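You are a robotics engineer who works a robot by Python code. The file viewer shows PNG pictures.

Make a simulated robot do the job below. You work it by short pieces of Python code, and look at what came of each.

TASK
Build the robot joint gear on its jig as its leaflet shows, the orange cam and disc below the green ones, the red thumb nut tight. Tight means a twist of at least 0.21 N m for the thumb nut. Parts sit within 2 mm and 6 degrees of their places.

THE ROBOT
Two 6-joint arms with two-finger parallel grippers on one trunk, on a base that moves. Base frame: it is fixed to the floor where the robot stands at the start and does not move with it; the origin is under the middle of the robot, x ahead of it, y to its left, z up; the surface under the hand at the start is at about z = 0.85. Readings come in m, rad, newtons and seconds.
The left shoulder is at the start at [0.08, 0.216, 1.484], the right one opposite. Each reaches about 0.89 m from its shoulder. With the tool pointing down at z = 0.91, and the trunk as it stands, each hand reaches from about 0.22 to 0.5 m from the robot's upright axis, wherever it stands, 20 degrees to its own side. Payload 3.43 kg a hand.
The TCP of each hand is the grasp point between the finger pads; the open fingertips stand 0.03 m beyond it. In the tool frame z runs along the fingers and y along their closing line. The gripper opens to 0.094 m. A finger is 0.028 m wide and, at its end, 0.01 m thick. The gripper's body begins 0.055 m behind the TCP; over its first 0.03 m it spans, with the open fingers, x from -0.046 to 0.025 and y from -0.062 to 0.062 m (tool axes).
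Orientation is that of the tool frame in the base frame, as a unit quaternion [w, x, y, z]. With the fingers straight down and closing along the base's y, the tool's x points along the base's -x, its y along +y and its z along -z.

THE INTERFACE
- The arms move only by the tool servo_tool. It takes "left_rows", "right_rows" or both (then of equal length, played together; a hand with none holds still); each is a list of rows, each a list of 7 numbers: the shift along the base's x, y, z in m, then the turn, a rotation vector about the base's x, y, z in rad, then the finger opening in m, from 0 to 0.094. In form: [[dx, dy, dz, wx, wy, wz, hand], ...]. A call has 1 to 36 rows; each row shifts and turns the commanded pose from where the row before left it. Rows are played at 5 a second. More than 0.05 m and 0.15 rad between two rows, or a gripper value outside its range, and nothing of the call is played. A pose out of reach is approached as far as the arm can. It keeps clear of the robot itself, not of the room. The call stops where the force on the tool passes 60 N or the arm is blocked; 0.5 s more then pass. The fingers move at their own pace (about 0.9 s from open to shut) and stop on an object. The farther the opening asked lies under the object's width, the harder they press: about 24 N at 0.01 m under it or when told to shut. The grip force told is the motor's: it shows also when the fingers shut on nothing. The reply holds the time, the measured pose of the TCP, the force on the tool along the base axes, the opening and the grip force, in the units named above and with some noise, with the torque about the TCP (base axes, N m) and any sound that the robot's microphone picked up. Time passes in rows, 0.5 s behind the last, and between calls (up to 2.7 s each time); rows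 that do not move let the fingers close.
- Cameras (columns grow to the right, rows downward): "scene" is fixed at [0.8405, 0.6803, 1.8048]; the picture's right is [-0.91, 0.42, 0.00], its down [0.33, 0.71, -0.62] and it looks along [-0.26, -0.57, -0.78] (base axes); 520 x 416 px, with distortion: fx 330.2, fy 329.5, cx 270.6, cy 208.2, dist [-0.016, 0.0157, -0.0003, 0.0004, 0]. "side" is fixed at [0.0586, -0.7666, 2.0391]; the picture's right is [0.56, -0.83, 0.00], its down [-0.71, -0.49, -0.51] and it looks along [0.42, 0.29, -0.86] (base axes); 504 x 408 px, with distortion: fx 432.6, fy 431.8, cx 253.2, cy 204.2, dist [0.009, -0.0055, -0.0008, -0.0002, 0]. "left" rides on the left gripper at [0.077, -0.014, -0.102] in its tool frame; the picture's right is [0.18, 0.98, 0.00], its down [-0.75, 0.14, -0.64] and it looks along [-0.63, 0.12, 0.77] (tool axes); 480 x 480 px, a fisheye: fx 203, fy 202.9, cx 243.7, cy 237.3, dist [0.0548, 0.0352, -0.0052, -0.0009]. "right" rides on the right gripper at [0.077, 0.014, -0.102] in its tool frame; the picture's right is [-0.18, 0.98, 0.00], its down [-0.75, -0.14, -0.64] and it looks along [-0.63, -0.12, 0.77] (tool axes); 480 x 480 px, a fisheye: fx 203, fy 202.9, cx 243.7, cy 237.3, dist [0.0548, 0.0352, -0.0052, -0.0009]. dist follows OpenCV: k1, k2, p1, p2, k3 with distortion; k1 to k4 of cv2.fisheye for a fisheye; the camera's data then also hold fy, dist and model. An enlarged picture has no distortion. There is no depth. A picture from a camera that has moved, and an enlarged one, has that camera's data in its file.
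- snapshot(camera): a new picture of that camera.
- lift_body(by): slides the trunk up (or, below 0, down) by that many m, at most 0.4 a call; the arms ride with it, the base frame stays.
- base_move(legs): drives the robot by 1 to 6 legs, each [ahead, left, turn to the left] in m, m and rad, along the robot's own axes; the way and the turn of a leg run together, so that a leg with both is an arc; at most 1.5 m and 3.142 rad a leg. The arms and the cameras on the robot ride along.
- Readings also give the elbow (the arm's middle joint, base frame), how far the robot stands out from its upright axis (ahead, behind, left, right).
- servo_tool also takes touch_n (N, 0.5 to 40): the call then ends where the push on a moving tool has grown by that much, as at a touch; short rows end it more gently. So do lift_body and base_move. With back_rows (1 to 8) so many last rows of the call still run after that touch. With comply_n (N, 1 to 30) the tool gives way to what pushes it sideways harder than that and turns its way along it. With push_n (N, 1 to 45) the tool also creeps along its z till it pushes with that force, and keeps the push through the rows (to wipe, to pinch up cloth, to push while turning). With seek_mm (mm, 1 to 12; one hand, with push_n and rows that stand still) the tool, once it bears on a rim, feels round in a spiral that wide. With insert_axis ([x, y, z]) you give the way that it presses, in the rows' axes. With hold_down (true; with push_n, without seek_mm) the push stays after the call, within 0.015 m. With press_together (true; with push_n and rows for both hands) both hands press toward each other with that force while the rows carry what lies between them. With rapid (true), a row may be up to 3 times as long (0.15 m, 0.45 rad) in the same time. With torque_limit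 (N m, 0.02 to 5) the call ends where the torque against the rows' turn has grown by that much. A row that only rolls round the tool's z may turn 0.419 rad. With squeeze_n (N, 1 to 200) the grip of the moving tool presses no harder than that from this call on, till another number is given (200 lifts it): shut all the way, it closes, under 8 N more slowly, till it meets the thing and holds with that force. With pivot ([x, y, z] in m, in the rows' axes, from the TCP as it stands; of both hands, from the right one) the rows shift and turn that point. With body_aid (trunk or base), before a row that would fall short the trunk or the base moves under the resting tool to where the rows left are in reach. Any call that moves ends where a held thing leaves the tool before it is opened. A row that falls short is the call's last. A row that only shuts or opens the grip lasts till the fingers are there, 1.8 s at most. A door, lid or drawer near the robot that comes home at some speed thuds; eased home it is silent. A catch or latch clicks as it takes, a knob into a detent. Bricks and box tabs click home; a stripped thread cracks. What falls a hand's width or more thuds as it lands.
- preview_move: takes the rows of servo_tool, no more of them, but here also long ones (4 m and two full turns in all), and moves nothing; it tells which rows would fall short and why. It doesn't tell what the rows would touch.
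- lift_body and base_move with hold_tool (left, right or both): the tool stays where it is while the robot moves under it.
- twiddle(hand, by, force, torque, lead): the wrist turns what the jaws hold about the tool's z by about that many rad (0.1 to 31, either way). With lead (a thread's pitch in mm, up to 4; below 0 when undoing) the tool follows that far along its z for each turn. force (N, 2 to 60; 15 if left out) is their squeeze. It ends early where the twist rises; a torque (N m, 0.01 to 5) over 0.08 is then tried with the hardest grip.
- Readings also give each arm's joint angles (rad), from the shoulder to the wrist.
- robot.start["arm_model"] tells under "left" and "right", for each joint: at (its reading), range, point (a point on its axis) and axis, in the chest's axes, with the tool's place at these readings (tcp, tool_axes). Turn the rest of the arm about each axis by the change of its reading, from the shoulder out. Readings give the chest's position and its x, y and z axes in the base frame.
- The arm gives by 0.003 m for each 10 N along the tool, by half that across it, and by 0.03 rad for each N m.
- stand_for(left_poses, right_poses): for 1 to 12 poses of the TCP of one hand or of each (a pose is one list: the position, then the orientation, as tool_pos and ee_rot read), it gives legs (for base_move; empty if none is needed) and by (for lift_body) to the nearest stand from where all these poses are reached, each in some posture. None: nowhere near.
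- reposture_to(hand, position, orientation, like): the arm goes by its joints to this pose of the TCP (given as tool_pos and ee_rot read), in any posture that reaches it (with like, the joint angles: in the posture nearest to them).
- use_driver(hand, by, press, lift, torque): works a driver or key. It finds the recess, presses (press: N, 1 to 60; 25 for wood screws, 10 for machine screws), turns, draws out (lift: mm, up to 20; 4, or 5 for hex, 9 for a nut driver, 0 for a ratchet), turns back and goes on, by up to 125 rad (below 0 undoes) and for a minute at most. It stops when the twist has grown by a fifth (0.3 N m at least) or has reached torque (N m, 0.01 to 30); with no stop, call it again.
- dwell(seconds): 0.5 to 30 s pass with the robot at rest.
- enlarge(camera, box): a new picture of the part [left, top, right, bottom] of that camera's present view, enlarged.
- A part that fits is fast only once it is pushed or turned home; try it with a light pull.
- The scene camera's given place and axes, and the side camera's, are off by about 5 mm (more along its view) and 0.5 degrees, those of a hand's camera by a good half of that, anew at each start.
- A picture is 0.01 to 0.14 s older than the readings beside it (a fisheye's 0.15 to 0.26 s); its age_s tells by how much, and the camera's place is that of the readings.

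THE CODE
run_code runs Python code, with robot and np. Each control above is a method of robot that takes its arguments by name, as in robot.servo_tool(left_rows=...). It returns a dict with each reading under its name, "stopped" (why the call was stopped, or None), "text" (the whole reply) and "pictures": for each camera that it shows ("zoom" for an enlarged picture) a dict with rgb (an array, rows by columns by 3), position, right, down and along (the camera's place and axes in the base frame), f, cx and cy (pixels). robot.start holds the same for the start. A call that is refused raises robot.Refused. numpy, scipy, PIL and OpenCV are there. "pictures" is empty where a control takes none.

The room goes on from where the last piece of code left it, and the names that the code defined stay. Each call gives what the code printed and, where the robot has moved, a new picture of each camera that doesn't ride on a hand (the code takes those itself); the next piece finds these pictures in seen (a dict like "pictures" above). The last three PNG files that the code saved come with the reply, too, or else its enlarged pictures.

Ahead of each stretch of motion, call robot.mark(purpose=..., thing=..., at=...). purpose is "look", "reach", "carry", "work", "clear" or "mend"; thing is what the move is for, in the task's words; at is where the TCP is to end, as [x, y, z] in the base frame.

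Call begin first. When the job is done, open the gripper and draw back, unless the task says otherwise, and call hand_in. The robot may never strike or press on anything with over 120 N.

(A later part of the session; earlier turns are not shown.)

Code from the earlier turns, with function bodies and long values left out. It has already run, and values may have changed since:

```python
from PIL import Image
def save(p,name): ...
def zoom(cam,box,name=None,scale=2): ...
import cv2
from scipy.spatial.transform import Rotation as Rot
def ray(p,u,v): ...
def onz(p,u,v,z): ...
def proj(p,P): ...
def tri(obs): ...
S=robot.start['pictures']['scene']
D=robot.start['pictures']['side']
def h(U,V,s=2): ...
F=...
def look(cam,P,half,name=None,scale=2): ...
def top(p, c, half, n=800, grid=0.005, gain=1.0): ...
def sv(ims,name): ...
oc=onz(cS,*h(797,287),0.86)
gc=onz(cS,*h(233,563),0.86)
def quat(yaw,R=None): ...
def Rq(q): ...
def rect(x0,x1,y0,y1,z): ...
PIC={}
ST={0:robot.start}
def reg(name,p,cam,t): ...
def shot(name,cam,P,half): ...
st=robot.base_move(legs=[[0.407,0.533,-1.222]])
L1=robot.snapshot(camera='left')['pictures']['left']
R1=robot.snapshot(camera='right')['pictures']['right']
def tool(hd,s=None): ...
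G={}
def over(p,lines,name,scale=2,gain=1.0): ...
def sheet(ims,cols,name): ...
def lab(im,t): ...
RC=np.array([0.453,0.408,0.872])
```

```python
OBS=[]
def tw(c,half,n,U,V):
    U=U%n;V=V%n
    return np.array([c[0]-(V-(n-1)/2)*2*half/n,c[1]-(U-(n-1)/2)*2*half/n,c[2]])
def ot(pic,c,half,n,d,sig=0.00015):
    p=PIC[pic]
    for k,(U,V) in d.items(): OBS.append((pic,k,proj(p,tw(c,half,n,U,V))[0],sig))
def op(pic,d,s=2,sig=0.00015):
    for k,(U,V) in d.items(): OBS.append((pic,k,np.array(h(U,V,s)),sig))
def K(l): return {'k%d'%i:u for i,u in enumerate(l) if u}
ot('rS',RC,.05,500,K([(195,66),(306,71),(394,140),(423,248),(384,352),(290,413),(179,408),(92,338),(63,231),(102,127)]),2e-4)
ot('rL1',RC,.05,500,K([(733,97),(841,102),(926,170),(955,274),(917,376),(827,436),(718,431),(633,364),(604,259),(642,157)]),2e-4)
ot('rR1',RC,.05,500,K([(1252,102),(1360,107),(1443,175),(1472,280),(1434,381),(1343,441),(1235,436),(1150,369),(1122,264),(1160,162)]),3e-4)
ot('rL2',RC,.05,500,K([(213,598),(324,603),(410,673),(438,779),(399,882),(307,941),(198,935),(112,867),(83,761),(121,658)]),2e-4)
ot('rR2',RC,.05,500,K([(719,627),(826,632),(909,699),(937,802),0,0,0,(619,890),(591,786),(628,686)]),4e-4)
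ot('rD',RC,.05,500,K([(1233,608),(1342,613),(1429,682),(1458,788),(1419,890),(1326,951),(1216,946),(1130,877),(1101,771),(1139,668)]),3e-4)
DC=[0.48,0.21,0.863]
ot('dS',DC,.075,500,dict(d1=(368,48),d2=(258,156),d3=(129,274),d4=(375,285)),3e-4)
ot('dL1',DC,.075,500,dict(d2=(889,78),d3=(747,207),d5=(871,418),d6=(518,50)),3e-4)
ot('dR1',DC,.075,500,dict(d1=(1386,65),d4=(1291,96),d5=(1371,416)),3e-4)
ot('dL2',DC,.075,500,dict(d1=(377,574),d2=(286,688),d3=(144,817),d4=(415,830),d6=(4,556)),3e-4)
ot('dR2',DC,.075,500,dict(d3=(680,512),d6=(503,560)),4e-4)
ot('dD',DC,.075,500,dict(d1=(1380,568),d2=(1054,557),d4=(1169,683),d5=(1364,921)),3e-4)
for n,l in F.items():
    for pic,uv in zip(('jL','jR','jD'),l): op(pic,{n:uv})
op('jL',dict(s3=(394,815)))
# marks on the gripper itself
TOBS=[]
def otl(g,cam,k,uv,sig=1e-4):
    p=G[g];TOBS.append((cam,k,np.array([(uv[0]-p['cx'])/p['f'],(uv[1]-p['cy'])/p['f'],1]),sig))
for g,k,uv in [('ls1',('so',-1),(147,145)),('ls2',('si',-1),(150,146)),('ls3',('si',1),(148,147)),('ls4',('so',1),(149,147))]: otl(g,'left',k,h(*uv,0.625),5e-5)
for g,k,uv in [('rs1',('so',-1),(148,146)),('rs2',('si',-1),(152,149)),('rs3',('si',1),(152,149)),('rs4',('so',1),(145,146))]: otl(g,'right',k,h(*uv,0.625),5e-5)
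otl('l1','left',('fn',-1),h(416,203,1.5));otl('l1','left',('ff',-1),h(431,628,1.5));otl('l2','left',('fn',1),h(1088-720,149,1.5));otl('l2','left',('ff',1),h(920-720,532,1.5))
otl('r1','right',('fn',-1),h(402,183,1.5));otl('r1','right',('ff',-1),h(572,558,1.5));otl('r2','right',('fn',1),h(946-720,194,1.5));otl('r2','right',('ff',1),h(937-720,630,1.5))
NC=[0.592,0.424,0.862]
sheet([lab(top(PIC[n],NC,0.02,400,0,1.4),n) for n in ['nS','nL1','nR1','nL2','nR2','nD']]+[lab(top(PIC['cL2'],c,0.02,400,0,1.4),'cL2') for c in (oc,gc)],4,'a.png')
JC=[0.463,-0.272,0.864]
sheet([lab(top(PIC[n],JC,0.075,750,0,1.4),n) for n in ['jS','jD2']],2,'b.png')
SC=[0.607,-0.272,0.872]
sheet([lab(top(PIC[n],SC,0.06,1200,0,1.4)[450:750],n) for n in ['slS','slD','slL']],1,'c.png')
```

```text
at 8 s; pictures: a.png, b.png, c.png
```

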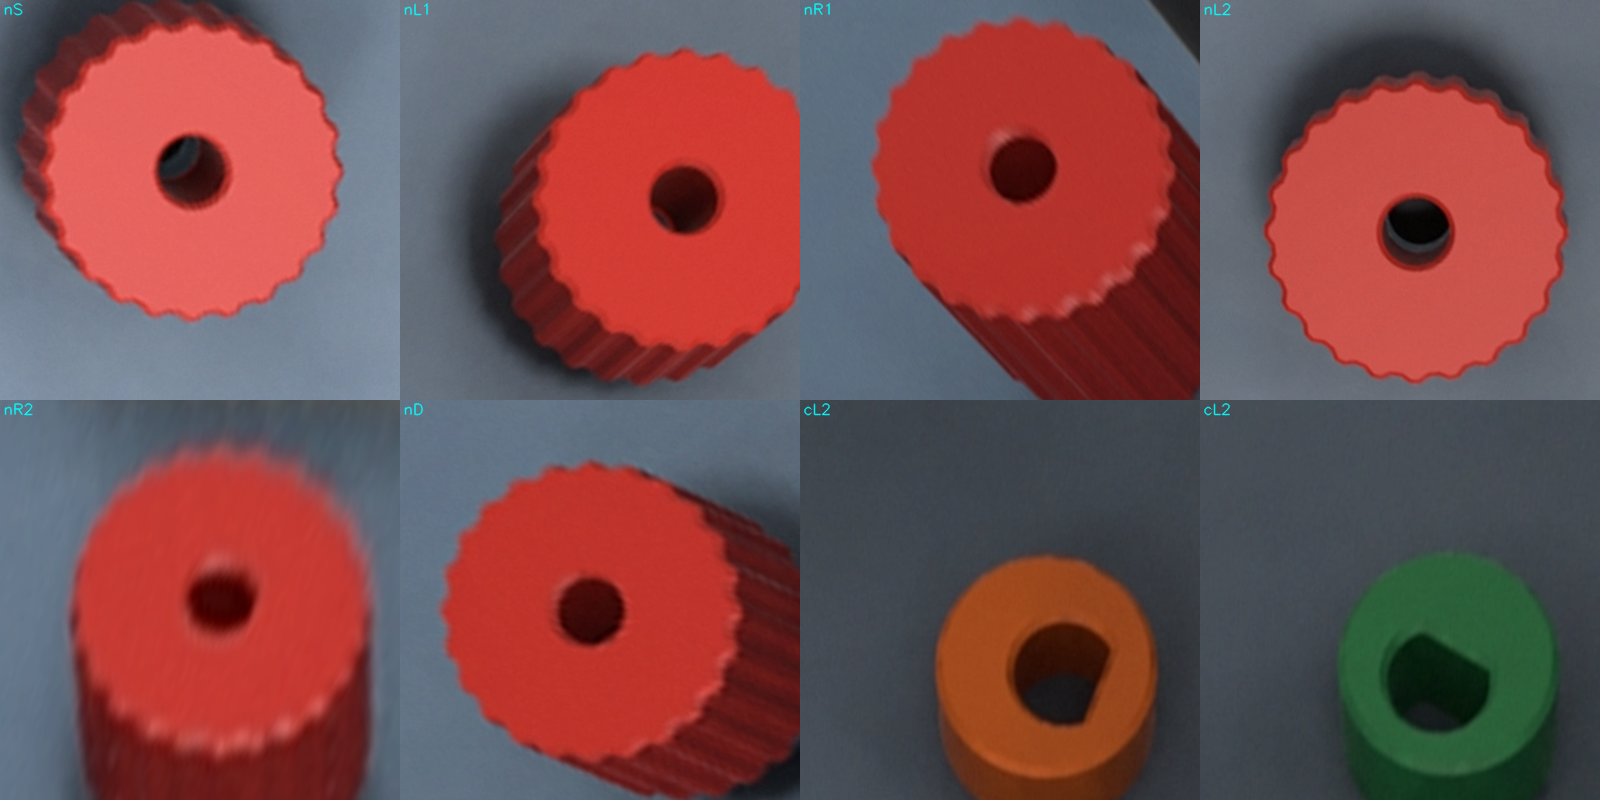

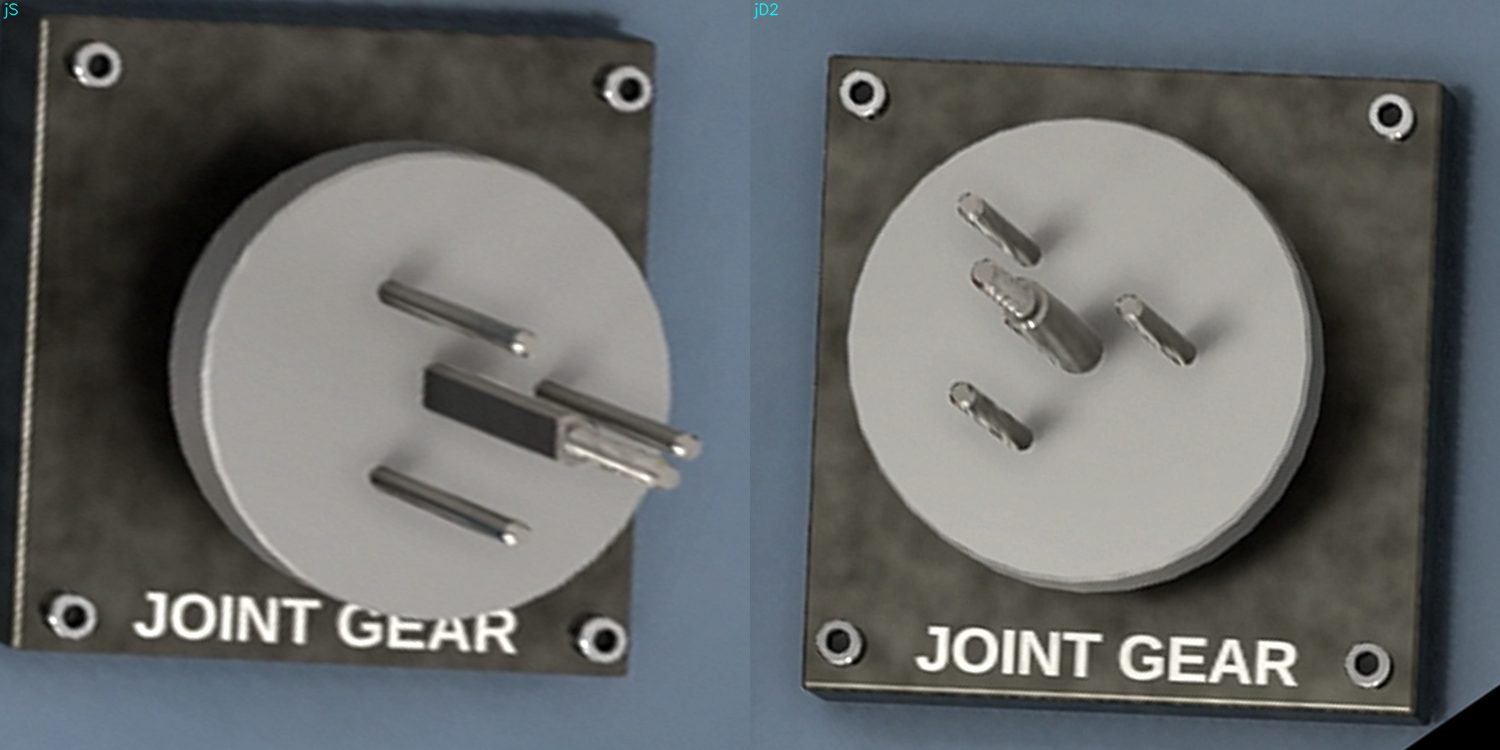

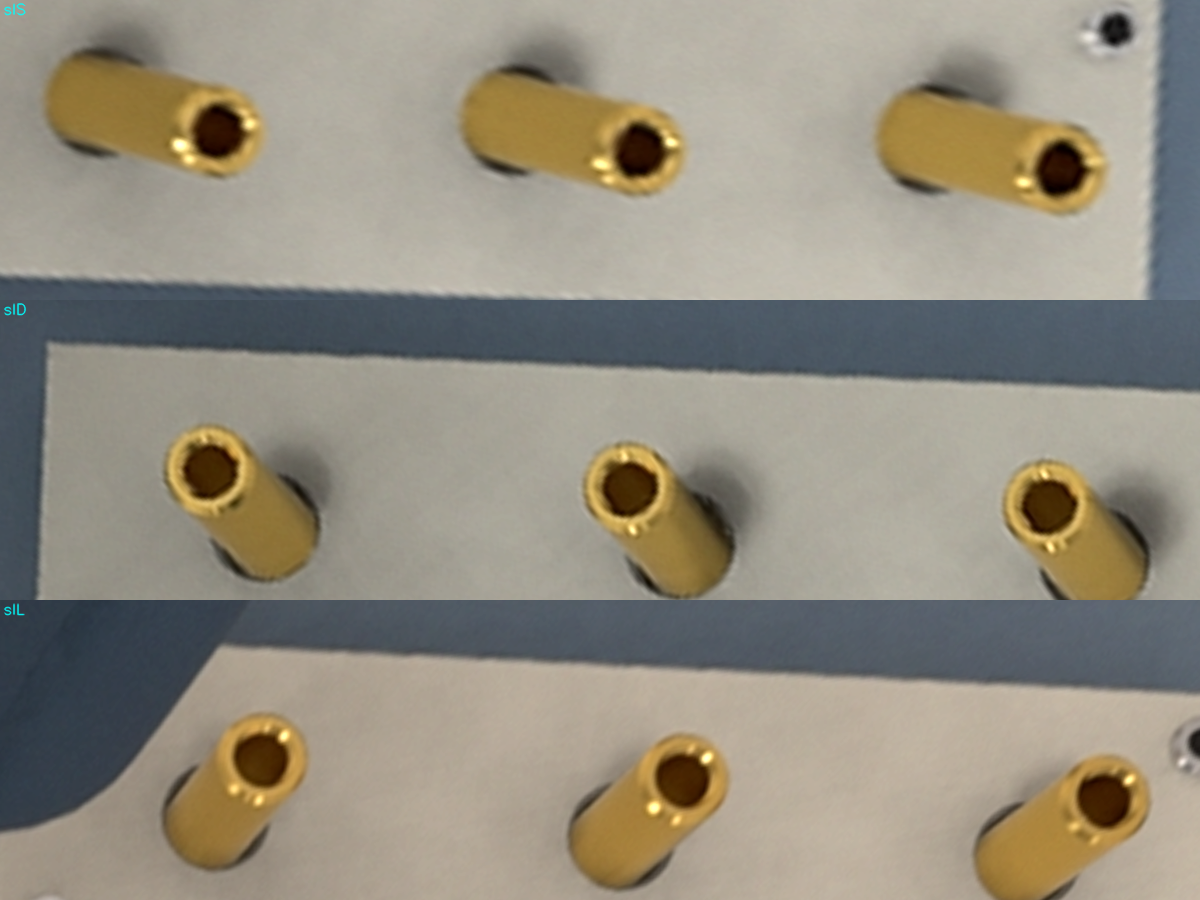

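```python
from scipy.optimize import least_squares
for n,uv in dict(nS=(194,171),nL1=(686,199),nR1=(1021,167),nL2=(1416,232),nR2=(222,594),nD=(589,610)).items(): ot(n,NC,.02,400,dict(nut=uv),2e-4)
ot('cL2',oc,.02,400,dict(oc=(1046,660)),2e-4);ot('cL2',gc,.02,400,dict(gc=(1448,656)),2e-4)
ot('cS',oc,.015,600,dict(oc=(309,295)),2e-4);ot('cS',gc,.015,600,dict(gc=(909,296)),2e-4)
ot('jS',JC,.075,750,dict(s4=(99,65),s3=(630,89),s2=(73,617),s1=(604,641),pC=(524,344),pA=(517,533),pB=(689,445)),3e-4)
ot('jD2',JC,.075,750,dict(s4=(861,92),s3=(1390,116),s2=(837,640),s1=(1366,664)),2e-4)
for i,(n,l) in enumerate(dict(slS=[(222,133),(643,151),(1066,170)],slD=[(209,469),(629,487),(1048,503)],slL=[(263,758),(685,778),(1107,798)]).items()):
    ot(n,SC,.06,1200,{'sl%d'%(j+1):(u,v-300*i+450) for j,(u,v) in enumerate(l)},2e-4)
def RM(p):
    M=np.stack([p['right'],p['down'],p['along']],1);u,s,v=np.linalg.svd(M);return u@v
def rv(v): return cv2.Rodrigues(np.asarray(v,float))[0]
def lg(M): return Rot.from_matrix(M).as_rotvec()
NOM={'left':(np.array([.077,-.0144,-.102]),RM(dict(right=[.1835,.983,0],down=[-.754,.141,-.6415],along=[-.6307,.1177,.767]))),
     'right':(np.array([.077,.0144,-.102]),RM(dict(right=[-.1835,.983,0],down=[-.754,-.141,-.6415],along=[-.6307,-.1177,.767])))}
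LEVEL=[['k%d'%i for i in range(10)],['s1','s2','s3','s4','d1','d5','d6'],['pA','pB','pC'],['oc','gc'],['sl1','sl2','sl3'],['d2','d3','d4']]
CAL={};PT={}
SIGP=[0.0005,0.0015]
def BA(verbose=True):
    views=sorted({(p['cam'],p['t']) for p in PIC.values() if p['cam'] in NOM})
    vp={(p['cam'],p['t']):p for p in PIC.values()}
    names=sorted({o[1] for o in OBS});names=[n for n in names if sum(o[1]==n for o in OBS)>1]
    obs=[o for o in OBS if o[1] in names]
    x0={c:np.zeros(6) for c in ['scene','side','left','right','gleft','gright']}
    for v in views:x0[v]=np.zeros(6)
    for n in names:x0[n]=tri([(PIC[o[0]],*o[2]) for o in obs if o[1]==n])[0]
    x0['tool']=np.array([0.022,0.04,0.02,-0.06,0.0135,0.047,0.03])
    for k in x0:
        if k in CAL:x0[k]=CAL[k]
    keys=list(x0);ix=np.cumsum([0]+[len(x0[k]) for k in keys])
    un=lambda x:{k:x[ix[i]:ix[i+1]] for i,k in enumerate(keys)}
    rd={v:(tool(v[0],ST[v[1]])[0],tool(v[0],ST[v[1]])[1].as_matrix(),RM(vp[v])) for v in views}
    fx={'scene':(S['position'],RM(S)),'side':(D['position'],RM(D))}
    dirs=np.array([[(o[2][0]-PIC[o[0]]['cx'])/PIC[o[0]]['f'],(o[2][1]-PIC[o[0]]['cy'])/PIC[o[0]]['f'],1] for o in obs]);dirs/=np.linalg.norm(dirs,axis=1)[:,None]
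    ok=[(PIC[o[0]]['cam'],PIC[o[0]]['t']) if PIC[o[0]]['cam'] in NOM else PIC[o[0]]['cam'] for o in obs];sg=np.array([o[3] for o in obs])
    def f(x):
        q=un(x);res=[];cp={}
        for c in fx: cp[c]=(fx[c][0]+q[c][:3],fx[c][1]@rv(q[c][3:]));res+=[q[c][:3]/.006,q[c][3:]/.007]
        for c in NOM: res+=[q[c][:3]/.003,q[c][3:]/.005,q['g'+c][:3]/.001,q['g'+c][3:]/.002]
        for v in views:
            c=v[0];T=rd[v][0]+q[v][:3];R=rd[v][1]@rv(q[v][3:])
            cp[v]=(T+R@(NOM[c][0]+q[c][:3]),R@NOM[c][1]@rv(q[c][3:]))
            E=rd[v][2].T@R@NOM[c][1]@rv(q['g'+c][3:])
            res+=[q[v][:3]/.0005,q[v][3:]/.0015,(T+R@(NOM[c][0]+q['g'+c][:3])-vp[v]['position'])/SIGP[0],np.array([E[2,1],E[0,2],E[1,0]])/SIGP[1]]
        t=q['tool'];res+=[(t[4:]-[0.0135,0.047,0.03])/[.002,.002,.001]]
        for g in LEVEL:
            z=np.array([q[n][2] for n in g if n in q]);res.append((z-z.mean())/1e-4)
        for c,(k,s),d,sig in TOBS:
            P={'so':[t[0],s*t[1],t[3]],'si':[t[0],s*t[2],t[3]],'fn':[t[4],s*t[5],t[6]],'ff':[-t[4],s*t[5],t[6]]}[k]
            X=(NOM[c][1]@rv(q[c][3:])).T@(P-NOM[c][0]-q[c][:3]);res.append(np.cross(X,d/np.linalg.norm(d))/sig)
        X=np.array([cp[k][1].T@(q[o[1]]-cp[k][0]) for k,o in zip(ok,obs)])
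        res.append((np.cross(X,dirs)/sg[:,None]).ravel())
        return np.concatenate(res)
    s=least_squares(f,np.concatenate([x0[k] for k in keys]),x_scale=1e-3,max_nfev=8)
    CAL.update(un(s.x));PT.update({n:CAL[n] for n in names})
    sd=un(np.sqrt(np.diag(np.linalg.inv(s.jac.T@s.jac))))
    if verbose:
        print('chi2',2*s.cost,len(s.fun)-len(obs)-len(TOBS)-len(s.x))
        for k in ['scene','side','left','right','gleft','gright','tool']:print(k,np.round(CAL[k]*1e3,2),'+-',np.round(sd[k]*1e3,2))
        for k in views[-6:]:print(k,np.round(CAL[k]*1e3,2))
        e=np.linalg.norm(s.fun[-3*len(obs):].reshape(-1,3),axis=1)
        print('bad',[(o[0],o[1],round(x,1)) for o,x in zip(obs,e) if x>2.5])
def cor(p):
    if isinstance(p,str):p=PIC[p]
    c=p['cam'];q=dict(p)
    if c in NOM:
        T,R=toolp(p);P=T+R@(NOM[c][0]+CAL[c][:3]);M=R@NOM[c][1]@rv(CAL[c][3:])
    else: P=p['position']+CAL[c][:3];M=RM(p)@rv(CAL[c][3:])
    q.update(position=P,right=M[:,0],down=M[:,1],along=M[:,2]);return q
def toolp(p):
    if isinstance(p,str):p=PIC[p]
    c=p['cam'];v=(c,p['t']);T,R=tool(c,ST[p['t']]);R=R.as_matrix()
    if v in CAL: return T+CAL[v][:3],R@rv(CAL[v][3:])
    R2=RM(p)@(NOM[c][1]@rv(CAL['g'+c][3:])).T;R=R@rv(lg(R.T@R2)/2)
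    return (T+p['position']-R@(NOM[c][0]+CAL['g'+c][:3]))/2,R
BA()
for n in PT:print(n,PT[n])
```

```text
chi2 194.7831774820002 258
scene [-7.84 -6.86 -4.23 -2.64 -2.99  0.94] +- [1.77 0.91 1.49 1.09 1.47 0.99]
side [ 1.62  0.66 -3.79  0.92  1.01  0.68] +- [1.8  1.09 2.02 1.43 1.08 0.69]
left [-1.97  2.28  1.12 -0.51  1.66 -2.84] +- [0.45 0.15 1.03 1.16 0.86 0.57]
right [-1.71 -0.15  2.85  1.68  2.81  0.37] +- [0.45 0.18 1.03 1.21 0.93 0.58]
gleft [-0.18 -1.   -0.83 -0.23  0.24  0.14] +- [0.36 0.36 0.36 1.   0.99 0.96]
gright [-0.03 -0.23  1.22  0.36 -1.03 -0.76] +- [0.36 0.37 0.36 1.01 1.   0.96]
tool [ 24.05  39.    21.4  -63.29  13.66  47.11  29.37] +- [0.35 0.34 0.19 0.97 0.08 0.25 0.9 ]
('left', 0) [-0.01 -0.09  0.63  0.66 -0.08  0.13]
('left', 4.1) [-0.84  0.77  0.5   0.91  0.94 -0.06]
('left', 8.4) [ 0.78 -0.36 -0.82 -1.49  0.01 -2.39]
('right', 0) [ 0.14  0.48 -0.2   0.89  1.3   0.47]
('right', 4.1) [-0.14 -0.01 -0.27  0.22 -0.11  1.19]
('right', 8.4) [ 0.53 -0.26  0.12  0.5  -2.03 -0.09]
bad []
d1 [0.5377 0.1703 0.8609]
d2 [0.5219 0.2268 0.9077]
d3 [0.4884 0.2634 0.9077]
d4 [0.4855 0.1935 0.9077]
d5 [0.4318 0.1749 0.8609]
d6 [0.5424 0.2818 0.8609]
gc [0.9095 0.4163 0.8603]
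k0 [0.486  0.4131 0.8674]
k1 [0.485  0.391  0.8674]
k2 [0.4712 0.3736 0.8674]
k3 [0.4499 0.3679 0.8674]
k4 [0.4293 0.3755 0.8675]
k5 [0.4172 0.3941 0.8675]
k6 [0.4182 0.4161 0.8674]
k7 [0.4318 0.4334 0.8674]
k8 [0.4531 0.4393 0.8674]
k9 [0.4738 0.4316 0.8674]
nut [0.5928 0.4205 0.8639]
oc [0.8389 0.4154 0.8602]
pA [ 0.448  -0.2584  0.904 ]
pB [ 0.4647 -0.2909  0.904 ]
pC [ 0.4842 -0.2601  0.904 ]
s1 [ 0.4082 -0.3201  0.8609]
s2 [ 0.4131 -0.2142  0.8609]
s3 [ 0.5179 -0.3251  0.8609]
s4 [ 0.5226 -0.2194  0.8609]
sl1 [ 0.6069 -0.2342  0.872 ]
sl2 [ 0.6051 -0.2761  0.872 ]
sl3 [ 0.6033 -0.318   0.872 ]
tip [ 0.4655 -0.2699  0.9197]
at 8 s; pictures: none, as the robot has not moved
```

```python
from scipy.interpolate import PchipInterpolator
R0=Rot.from_quat([0,1,0,0])
def Rd(yaw): return Rot.from_euler('z',yaw,degrees=True)*R0
def now(hd):
    p=robot.snapshot(camera=hd)['pictures'][hd];p['cam']=hd;p['t']=st['clock'];ST[st['clock']]=st
    return toolp(p)
def yawof(R): return np.degrees(np.arctan2(-R[1,0],-R[0,0]))
GAP={'left':0.094,'right':0.094}
def plan(hd,pts,yaw=None,gap=None,v=0.2,n=None,dyaw=None,level=True,gspan=(0,0.7),yspan=(0,1)):
    T,R=now(hd);y0=yawof(R)
    P=np.array([T]+[list(p) for p in pts],float);s=np.r_[0,np.cumsum(np.linalg.norm(np.diff(P,axis=0),axis=1)+1e-6)]
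    if dyaw is None: dyaw=0 if yaw is None else (yaw-y0+180)%360-180
    if n is None: n=int(min(36,max(2,np.ceil(s[-1]/v*5*1.5),np.ceil(abs(np.radians(dyaw))/0.14*1.5/(yspan[1]-yspan[0])))))
    u=np.linspace(0,1,n+1);e=u*u*(3-2*u)
    Q=PchipInterpolator(s/s[-1],P)(e)
    tilt=(Rot.from_matrix(R)*Rd(y0).inv()).as_rotvec() if level else np.zeros(3)
    uy=np.clip((u-yspan[0])/(yspan[1]-yspan[0]),0,1);ey=uy*uy*(3-2*uy)
    Rs=[Rot.from_rotvec(tilt*(1-a))*Rd(y0+dyaw*b) for a,b in zip(e,ey)]
    g1=GAP[hd] if gap is None else gap
    g=GAP[hd]+(g1-GAP[hd])*np.clip((u-gspan[0])/(gspan[1]-gspan[0]),0,1)
    return [[*map(float,Q[i+1]-Q[i]),*map(float,(Rs[i+1]*Rs[i].inv()).as_rotvec()),float(np.clip(g[i+1],0,0.094))] for i in range(n)]
def brief(hs):
    skip=('elbow','chest axes','stands out','robot x','trunk travel')
    print('\n'.join(l for l in st['text'].split('\n') if not any(k in l.split(':')[0] for k in skip) and not any(l.startswith(o+'_') for o in ('left','right') if o not in hs)))
def run(left=None,right=None,**kw):
    global st
    a={}
    if left is not None:a['left_rows']=left
    if right is not None:a['right_rows']=right
    st=robot.servo_tool(**a,**kw);ST[st['clock']]=st
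    for k,r in a.items():GAP[k[:-5]]=r[-1][6]
    brief([k[:-5] for k in a])
def still(hd,n=1,gap=None): return [[0,0,0,0,0,0,GAP[hd] if gap is None else gap]]*n
def dirv(a): return np.array([np.cos(np.radians(a)),np.sin(np.radians(a)),0])
tg=PT['gc']+0.0075*dirv(-89.7);tg[2]=0.91
lr=plan('left',[[0.79,0.43,1.01],[0.89,0.43,0.95],tg],-89.7,0.04,n=18)
rr=plan('right',[[0.66,0.44,0.985]],-110,0.04,n=18)
print(robot.preview_move(left_rows=lr,right_rows=rr)['text'])
```

```text
every row is in reach
at 8 s; pictures: scene, side
```

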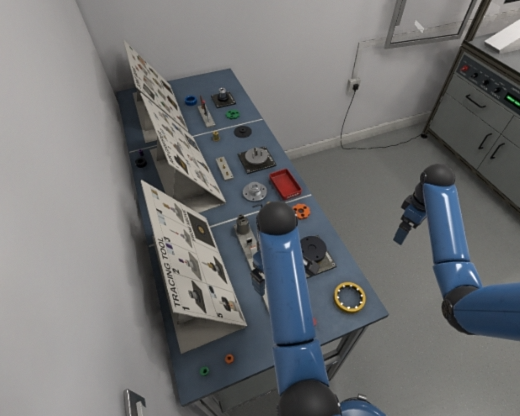

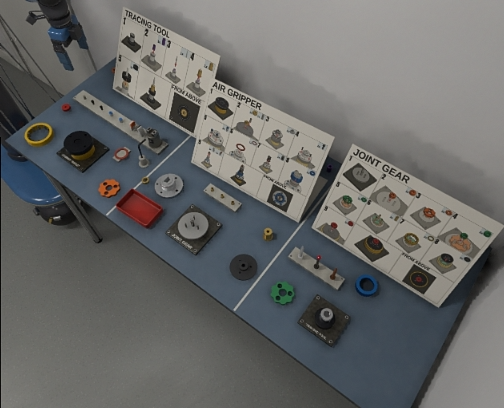

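```python
L1['cam']='left';L1['t']=st['clock'];D['cam']='side';S['cam']='scene'
P,e=tri([(cor(L1),*h(835,635)),(cor(D),123,8)]);print(P,e,onz(cor(L1),*h(579,322),0.85))
if P[1]<0.355:
    robot.mark(purpose='reach',thing='green cam',at=[float(tg[0]),float(tg[1]),0.882])
    run(lr,rr)
    shot('gL3','left',PT['gc'],0.018);shot('oL3','left',PT['oc'],0.018)
    shot('nR3','right',PT['nut'],0.025);shot('oR3','right',PT['oc'],0.02);shot('gR3','right',PT['gc']+[0,0,0.01],0.045,'b.png');shot('rR3','right',[0.4516,0.4036,0.8674],0.055)
    sheet([lab(top(cor(n),PT[k],0.02,500,0.005,1.5),n) for n,k in [('gL3','gc'),('oL3','oc'),('nR3','nut'),('oR3','oc'),('gR3','gc')]]+[top(cor('rR3'),[0.4516,0.4036,0.8674],0.05,500,0,1.4)],3,'a.png')
    print(now('left'),tg)
```

```text
[0.9081 0.3468 1.1132] [0.0038046669194503834, 0.003804666919450292] [0.7639 0.3521 0.85  ]
clock: 12.5
left_tool_pos: [0.9109, 0.41, 0.9097]
left_ee_rot: [-0.003, 0.707, 0.707, 0.0]
left_contact_force: [-0.2, 0.2, 0.1]
left_ft_torque: [-0.01, -0.01, -0.02]
left_finger_gap: 0.0399
left_finger_force: 0.0
left_joint angles: [-0.138, 0.314, 0.0, 1.264, 0.003, -1.581, -0.195]
right_tool_pos: [0.6606, 0.4411, 0.9859]
right_ee_rot: [-0.002, 0.819, 0.573, 0.001]
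right_contact_force: [-0.5, 0.1, 0.5]
right_ft_torque: [-0.01, 0.01, -0.01]
right_finger_gap: 0.0402
right_finger_force: 0.0
right_joint angles: [-0.386, 0.073, 0.0, 1.82, 0.002, -1.894, 1.07]
left joints allow a turn about the tool's z of: [2.793, -3.142]
right joints allow a turn about the tool's z of: [1.92, -4.014]
chest position: [0.5903, 0.869, 1.4828]
Traceback (most recent call last):
  File "code20", line 7, in <module>
    shot('nR3','right',PT['nut'],0.025);shot('oR3','right',PT['oc'],0.02);shot('gR3','right',PT['gc']+[0,0,0.01],0.045,'b.png');shot('rR3','right',[0.4516,0.4036,0.8674],0.055)
                                                                          ~~~~^^^^^^^^^^^^^^^^^^^^^^^^^^^^^^^^^^^^^^^^^^^^^^^^^
TypeError: shot() takes 4 positional arguments but 5 were given
at 12 s; pictures: scene, side, 140_zoom.png, 142_zoom.png, 144_zoom.png
```

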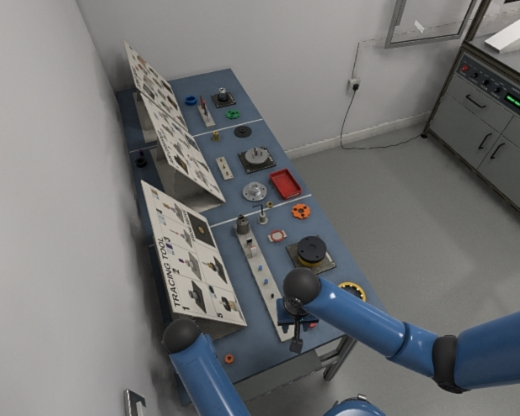

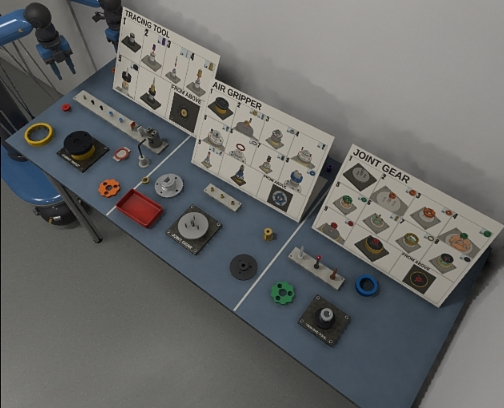

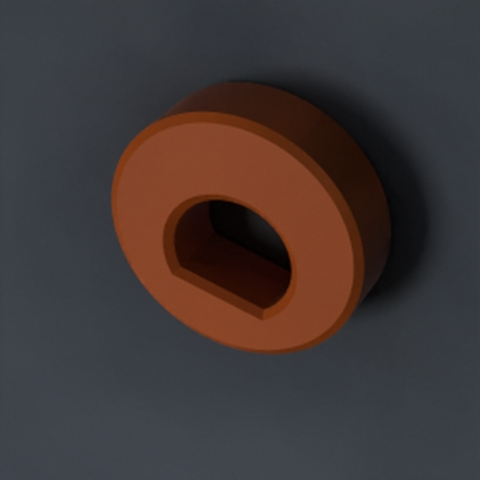

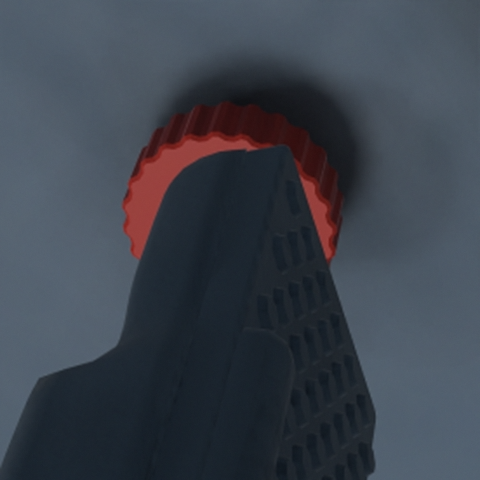

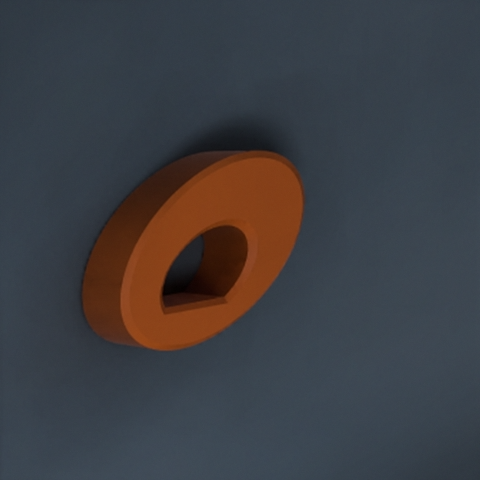

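```python
shot('gR3','right',PT['gc']+[0,0,0.01],0.04);shot('rR3','right',[0.4516,0.4036,0.8674],0.055)
C3={k:PT[k].copy() for k in PT};RC2=[0.4516,0.4036,0.8674]
sheet([lab(top(cor(n),C3[k],0.02,500,0.005,1.8),n) for n,k in [('gL3','gc'),('oL3','oc'),('oR3','oc'),('gR3','gc')]]+[top(cor('rR3'),RC2,0.05,500,0,1.4)],3,'a.png')
print(now('left'),tg)
```

```text
(array([0.9105, 0.409 , 0.9094]), array([[-0.0006,  1.    , -0.004 ],
       [ 1.    ,  0.0006,  0.0034],
       [ 0.0034, -0.004 , -1.    ]])) [0.9096 0.4088 0.91  ]
at 12 s; pictures: a.png
```

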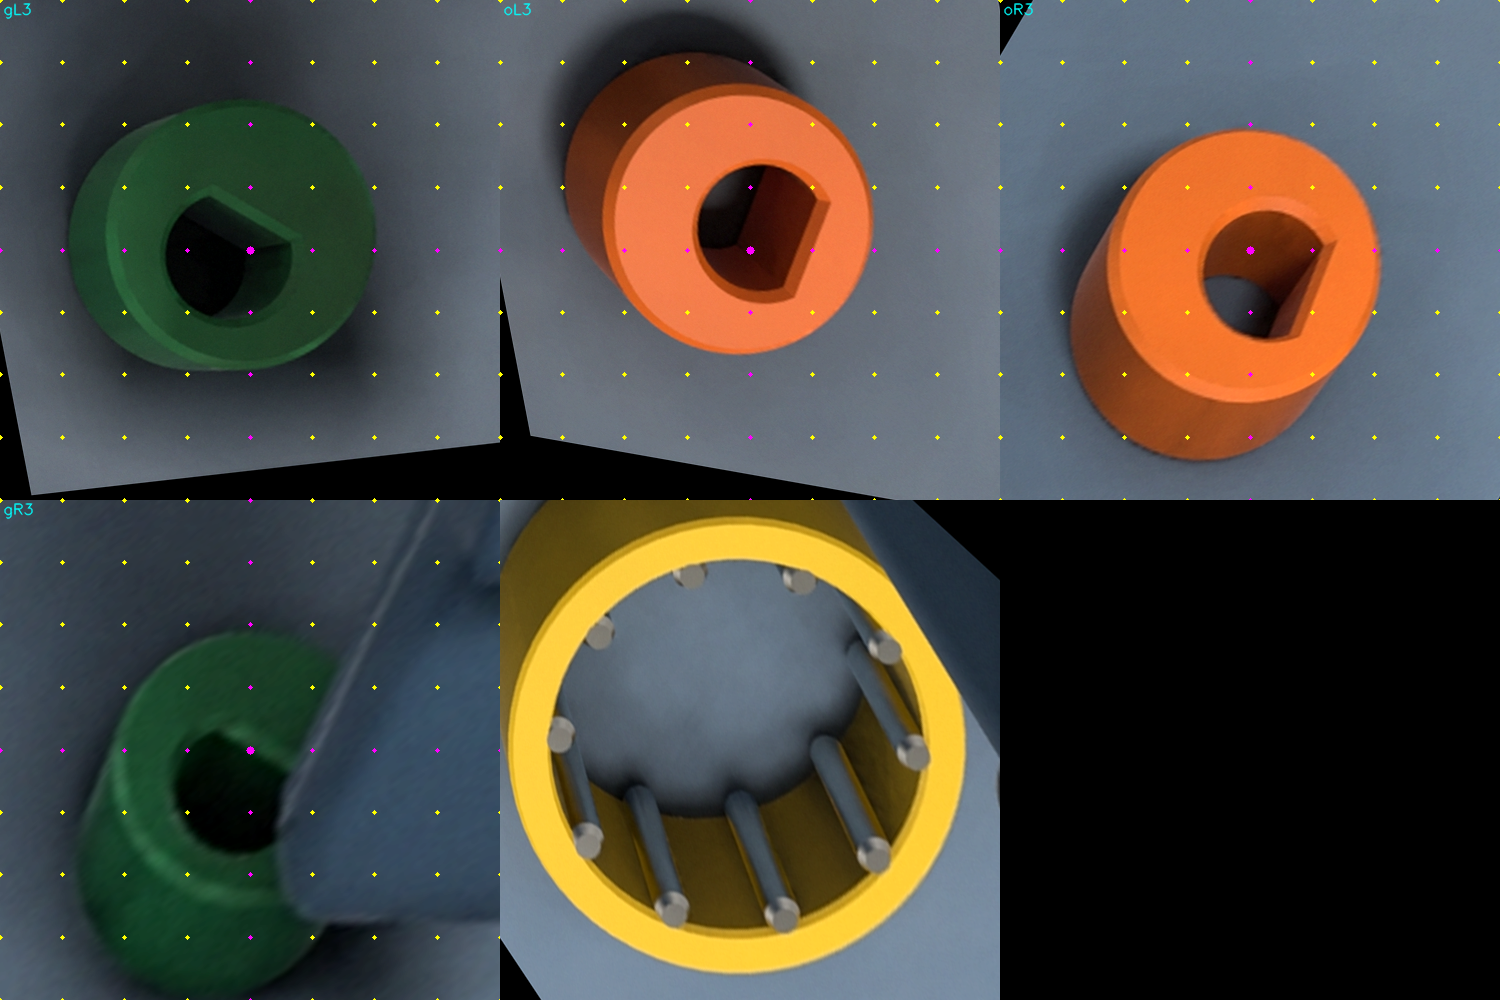

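```python
for n,k,uv,sg in [('gL3','gc',(246,234),1e-4),('oL3','oc',(742,223),1e-4),('oR3','oc',(1248,259.5),1.5e-4),('gR3','gc',(254,759),3e-4)]: ot(n,C3[k],.02,500,{k:uv},sg)
ot('rR3',RC2,.05,500,K([0,(802,582),(888,651),(916,757),(877,860),(785,920),(675,914),(590,845),(562,739),(600,636)]),2e-4)
# those picks were made in corrected views: redo their pixels with the same correction
del OBS[-13:]
def oc_(pic,c,half,n,d,sig=1.5e-4):
    p=cor(pic)
    for k,(U,V) in d.items(): OBS.append((pic,k,proj(p,tw(c,half,n,U,V))[0],sig))
for n,k,uv,sg in [('gL3','gc',(246,234),1e-4),('oL3','oc',(742,223),1e-4),('oR3','oc',(1248,259.5),1.5e-4),('gR3','gc',(254,759),3e-4)]: oc_(n,C3[k],.02,500,{k:uv},sg)
oc_('rR3',RC2,.05,500,K([0,(802,582),(888,651),(916,757),(877,860),(785,920),(675,914),(590,845),(562,739),(600,636)]),2e-4)
BA();print(PT['gc'],PT['oc'],PT['k0'],PT['nut'],PT['tip'],now('left')[0])
def circ(c,r,n=72):
    t=np.linspace(0,2*np.pi,n+1);return np.array(c,float)+r*np.stack([np.cos(t),np.sin(t),0*t],1)
def dshape(r,f,z,n=50):
    a=np.arccos(f/r);t=np.linspace(a,2*np.pi-a,n);y=np.linspace(-r*np.sin(a),r*np.sin(a),16)[1:]
    return np.vstack([np.stack([r*np.cos(t),r*np.sin(t),0*t+z],1),np.stack([0*y+f,y,0*y+z],1)])
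def cam_lines(sg):  # origin: shaft axis at the top face; x toward the flat
    e=sg*0.002
    return [circ([e,0,0],.0102),circ([e,0,-.0008],.011),circ([e,0,-.0082],.011),dshape(.0059,.004,0),dshape(.0051,.0032,-.0008)]
def place(ls,P,yaw): return [np.array(P)+Rot.from_euler('z',yaw,degrees=True).apply(l) for l in ls]
gl=place(cam_lines(1),PT['gc']-0.002*dirv(-30.5),-30.5);ol=place(cam_lines(-1),PT['oc']+0.002*dirv(-110.7),-110.7)
sheet([over(cor('gL3'),gl,None,1.5,2.5),over(cor('oL3'),ol,None,1.5,1.6)],2,'a.png')
```

```text
chi2 241.38671812276394 296
scene [-7.55 -7.29 -2.43 -3.87 -2.62  1.54] +- [1.68 0.8  1.38 0.97 1.43 0.89]
side [ 0.95  1.05 -2.84  0.64  1.62  0.59] +- [1.74 1.05 1.99 1.41 1.   0.67]
left [-1.96  2.37  1.29 -0.9   1.09 -2.86] +- [0.37 0.14 0.98 1.06 0.8  0.56]
right [-1.68 -0.29  3.    1.33  3.84 -0.24] +- [0.36 0.15 0.97 1.07 0.82 0.54]
gleft [-0.54 -1.18 -0.67 -0.58  0.5   0.01] +- [0.32 0.32 0.31 0.91 0.89 0.87]
gright [ 0.07 -0.24  1.35  0.15 -0.74  0.31] +- [0.32 0.32 0.31 0.91 0.89 0.85]
tool [ 24.24  38.85  21.31 -63.29  13.65  47.07  29.42] +- [0.32 0.3  0.17 0.94 0.07 0.2  0.89]
('left', 8.4) [ 0.89 -0.19 -0.97 -1.28  0.22 -1.54]
('left', 12.5) [-0.8  -0.81  0.07  0.4  -0.56 -0.8 ]
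('right', 0) [ 0.15  0.36 -0.17  1.48  1.62  0.72]
('right', 4.1) [-0.19  0.01 -0.36  0.6   0.46  1.63]
('right', 8.4) [ 0.41 -0.25  0.08  1.16 -1.65 -0.08]
('right', 12.5) [ 1.07 -0.34  0.01 -0.54 -1.51 -3.  ]
bad []
[0.9105 0.4159 0.8587] [0.8397 0.4152 0.8586] [0.486  0.4134 0.8669] [0.5929 0.4208 0.8634] [ 0.4654 -0.2699  0.9195] [0.9101 0.4092 0.9098]
at 12 s; pictures: a.png
```

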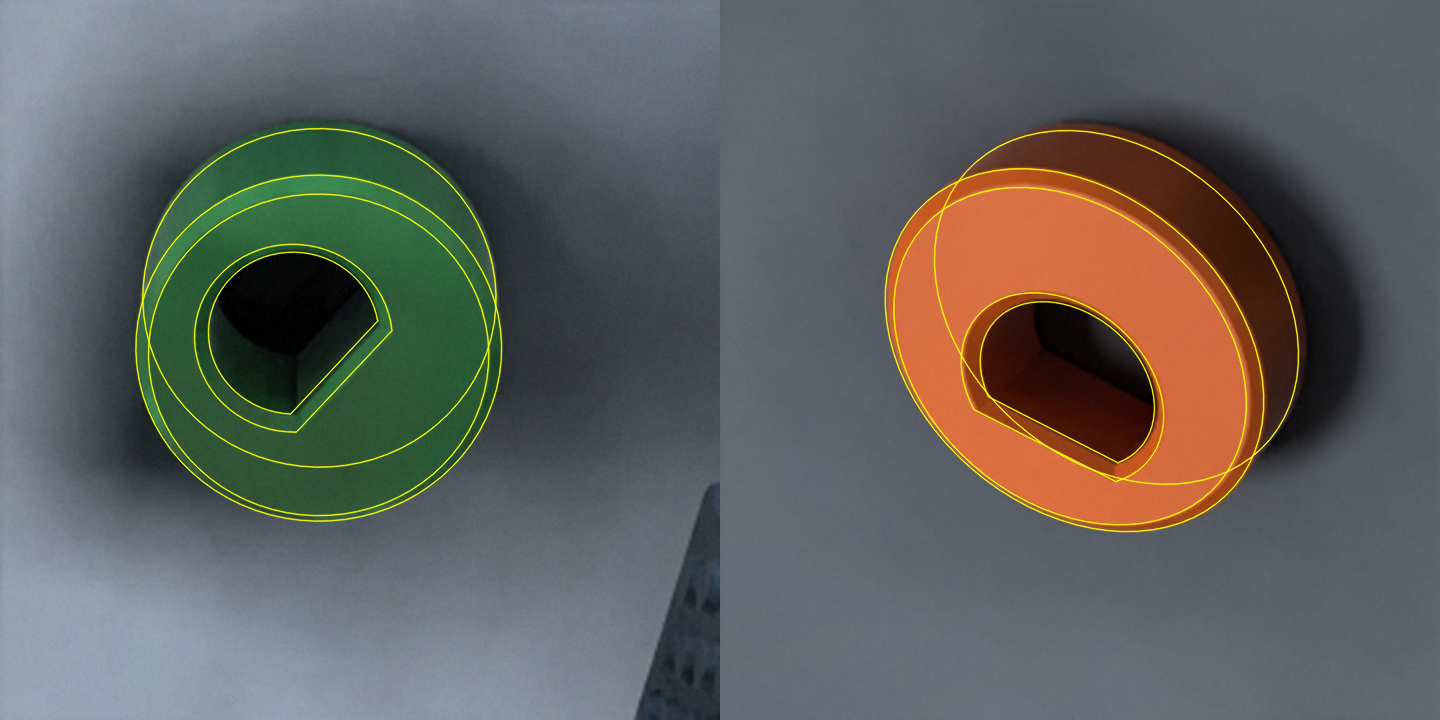

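```python
tg=PT['gc']+0.0075*dirv(-90.5);tg[2]=0.8815
run(plan('left',[tg],-90.5,0.032,n=6)+still('left',2,0.0))
shot('gL4','left',PT['gc'],0.022)
over(cor('gL4'),gl,'a.png',2,2.5);print(now('left'))
```

```text
clock: 14.9
left_tool_pos: [0.9101, 0.4081, 0.8817]
left_ee_rot: [0.002, 0.709, 0.705, -0.002]
left_contact_force: [0.1, 0.4, 0.1]
left_mean force: [0.16, 0.33, 0.19]
left_ft_torque: [0.0, -0.03, 0.01]
left_finger_gap: 0.0213
left_finger_force: 23.7
left_joint angles: [-0.138, 0.325, 0.0, 1.157, 0.002, -1.477, -0.204]
left joints allow a turn about the tool's z of: [2.793, -3.142]
chest position: [0.5904, 0.8689, 1.4828]
(array([0.9103, 0.4085, 0.8819]), array([[ 0.0069,  1.    , -0.0003],
       [ 1.    , -0.0069, -0.0059],
       [-0.0059, -0.0002, -1.    ]]))
at 15 s; pictures: scene, side, a.png
```

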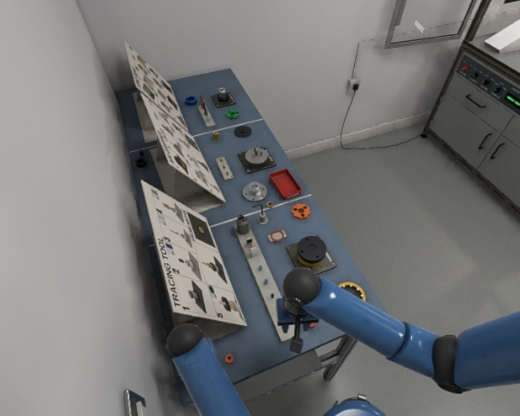

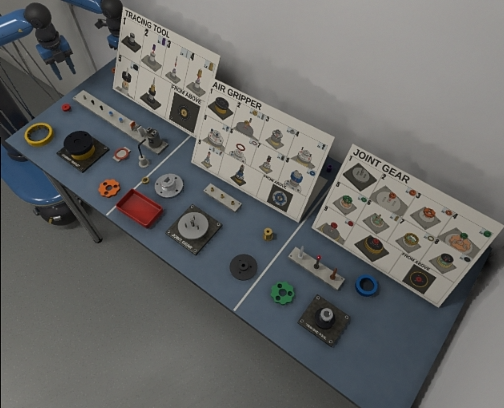

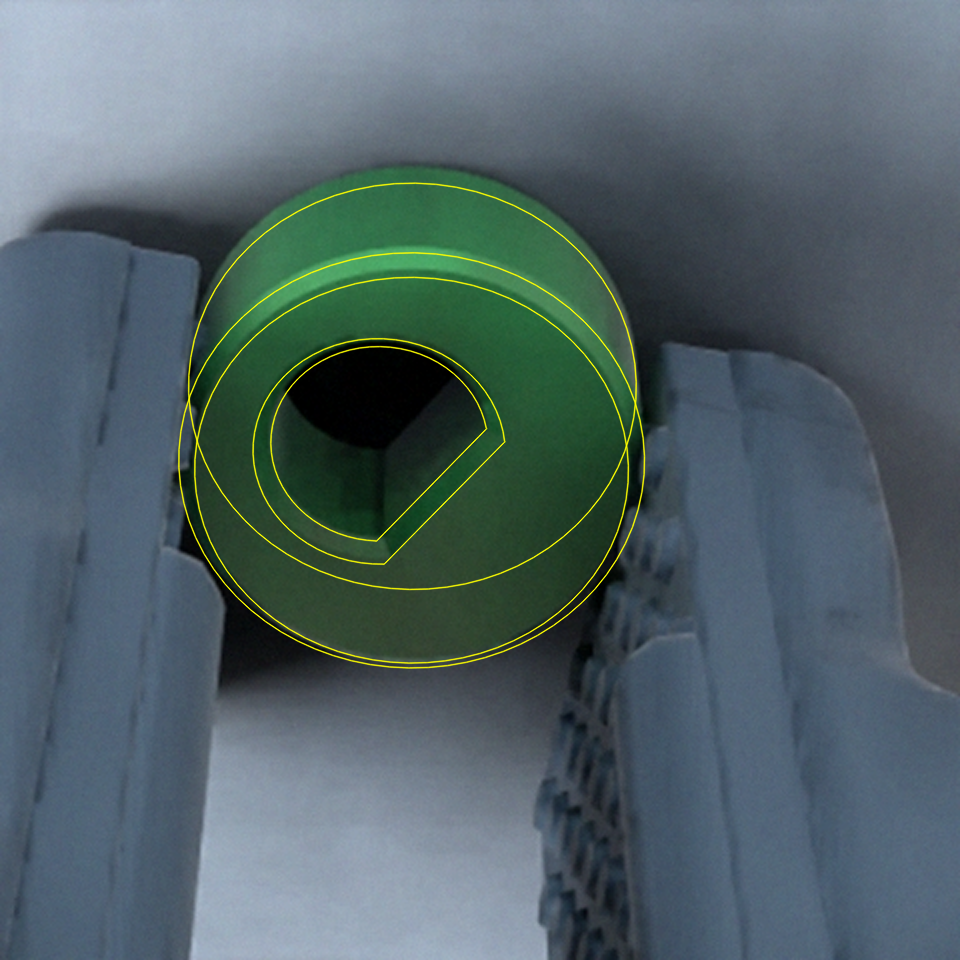

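```python
to=PT['oc']+0.0065*dirv(69.3);to[2]=0.8825
lr=plan('left',[[0.908,0.42,0.925],[0.885,0.51,0.98],[0.84,0.635,1.0]],-41,n=14,yspan=(0.25,1))+still('left',6)
rr=still('right',6)+plan('right',[[0.80,0.435,0.945],to+[0,0,0.022],to],-110.7,0.036,n=14)
t=robot.preview_move(left_rows=lr,right_rows=rr)['text'];print(t)
if t.startswith('every'):
    robot.mark(purpose='reach',thing='orange cam',at=to.tolist())
    run(lr,rr)
    shot('oR5','right',PT['oc'],0.022);print(now('right'),to)
    T,R=now('left');shot('gL5','left',T+R@[0.0075,0,0.023],0.022)
    T4,R4=toolp('gL4');gt=[(l-T4)@R4 for l in gl]
    sheet([over(cor('oR5'),ol,None,1.5,1.6),over(cor('gL5'),[T+l@R.T for l in gt],None,1.5,1.6)],2,'a.png')
```

```text
every row is in reach
clock: 19.3
left_tool_pos: [0.8411, 0.6334, 0.9991]
left_ee_rot: [-0.001, 0.35, 0.937, 0.002]
left_contact_force: [0.5, -0.1, -0.1]
left_ft_torque: [0.0, 0.04, 0.03]
left_finger_gap: 0.0213
left_finger_force: 24.0
left_joint angles: [-0.248, -0.319, 0.0, 2.246, 0.0, -1.932, 0.768]
right_tool_pos: [0.843, 0.4203, 0.8832]
right_ee_rot: [0.0, 0.822, 0.57, 0.002]
right_contact_force: [0.2, -0.4, -1.1]
right_ft_torque: [-0.01, -0.03, 0.0]
right_finger_gap: 0.0368
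right_finger_force: 0.1
right_joint angles: [-0.623, 0.559, 0.0, 0.782, 0.002, -1.339, 1.316]
left joints allow a turn about the tool's z of: [3.665, -2.094]
right joints allow a turn about the tool's z of: [1.571, -4.189]
chest position: [0.5905, 0.8689, 1.4828]
(array([0.843 , 0.4211, 0.8832]), array([[ 0.3507,  0.9365,  0.0021],
       [ 0.9365, -0.3507,  0.0009],
       [ 0.0016,  0.0017, -1.    ]])) [0.842  0.4213 0.8825]
at 19 s; pictures: scene, side, a.png
```

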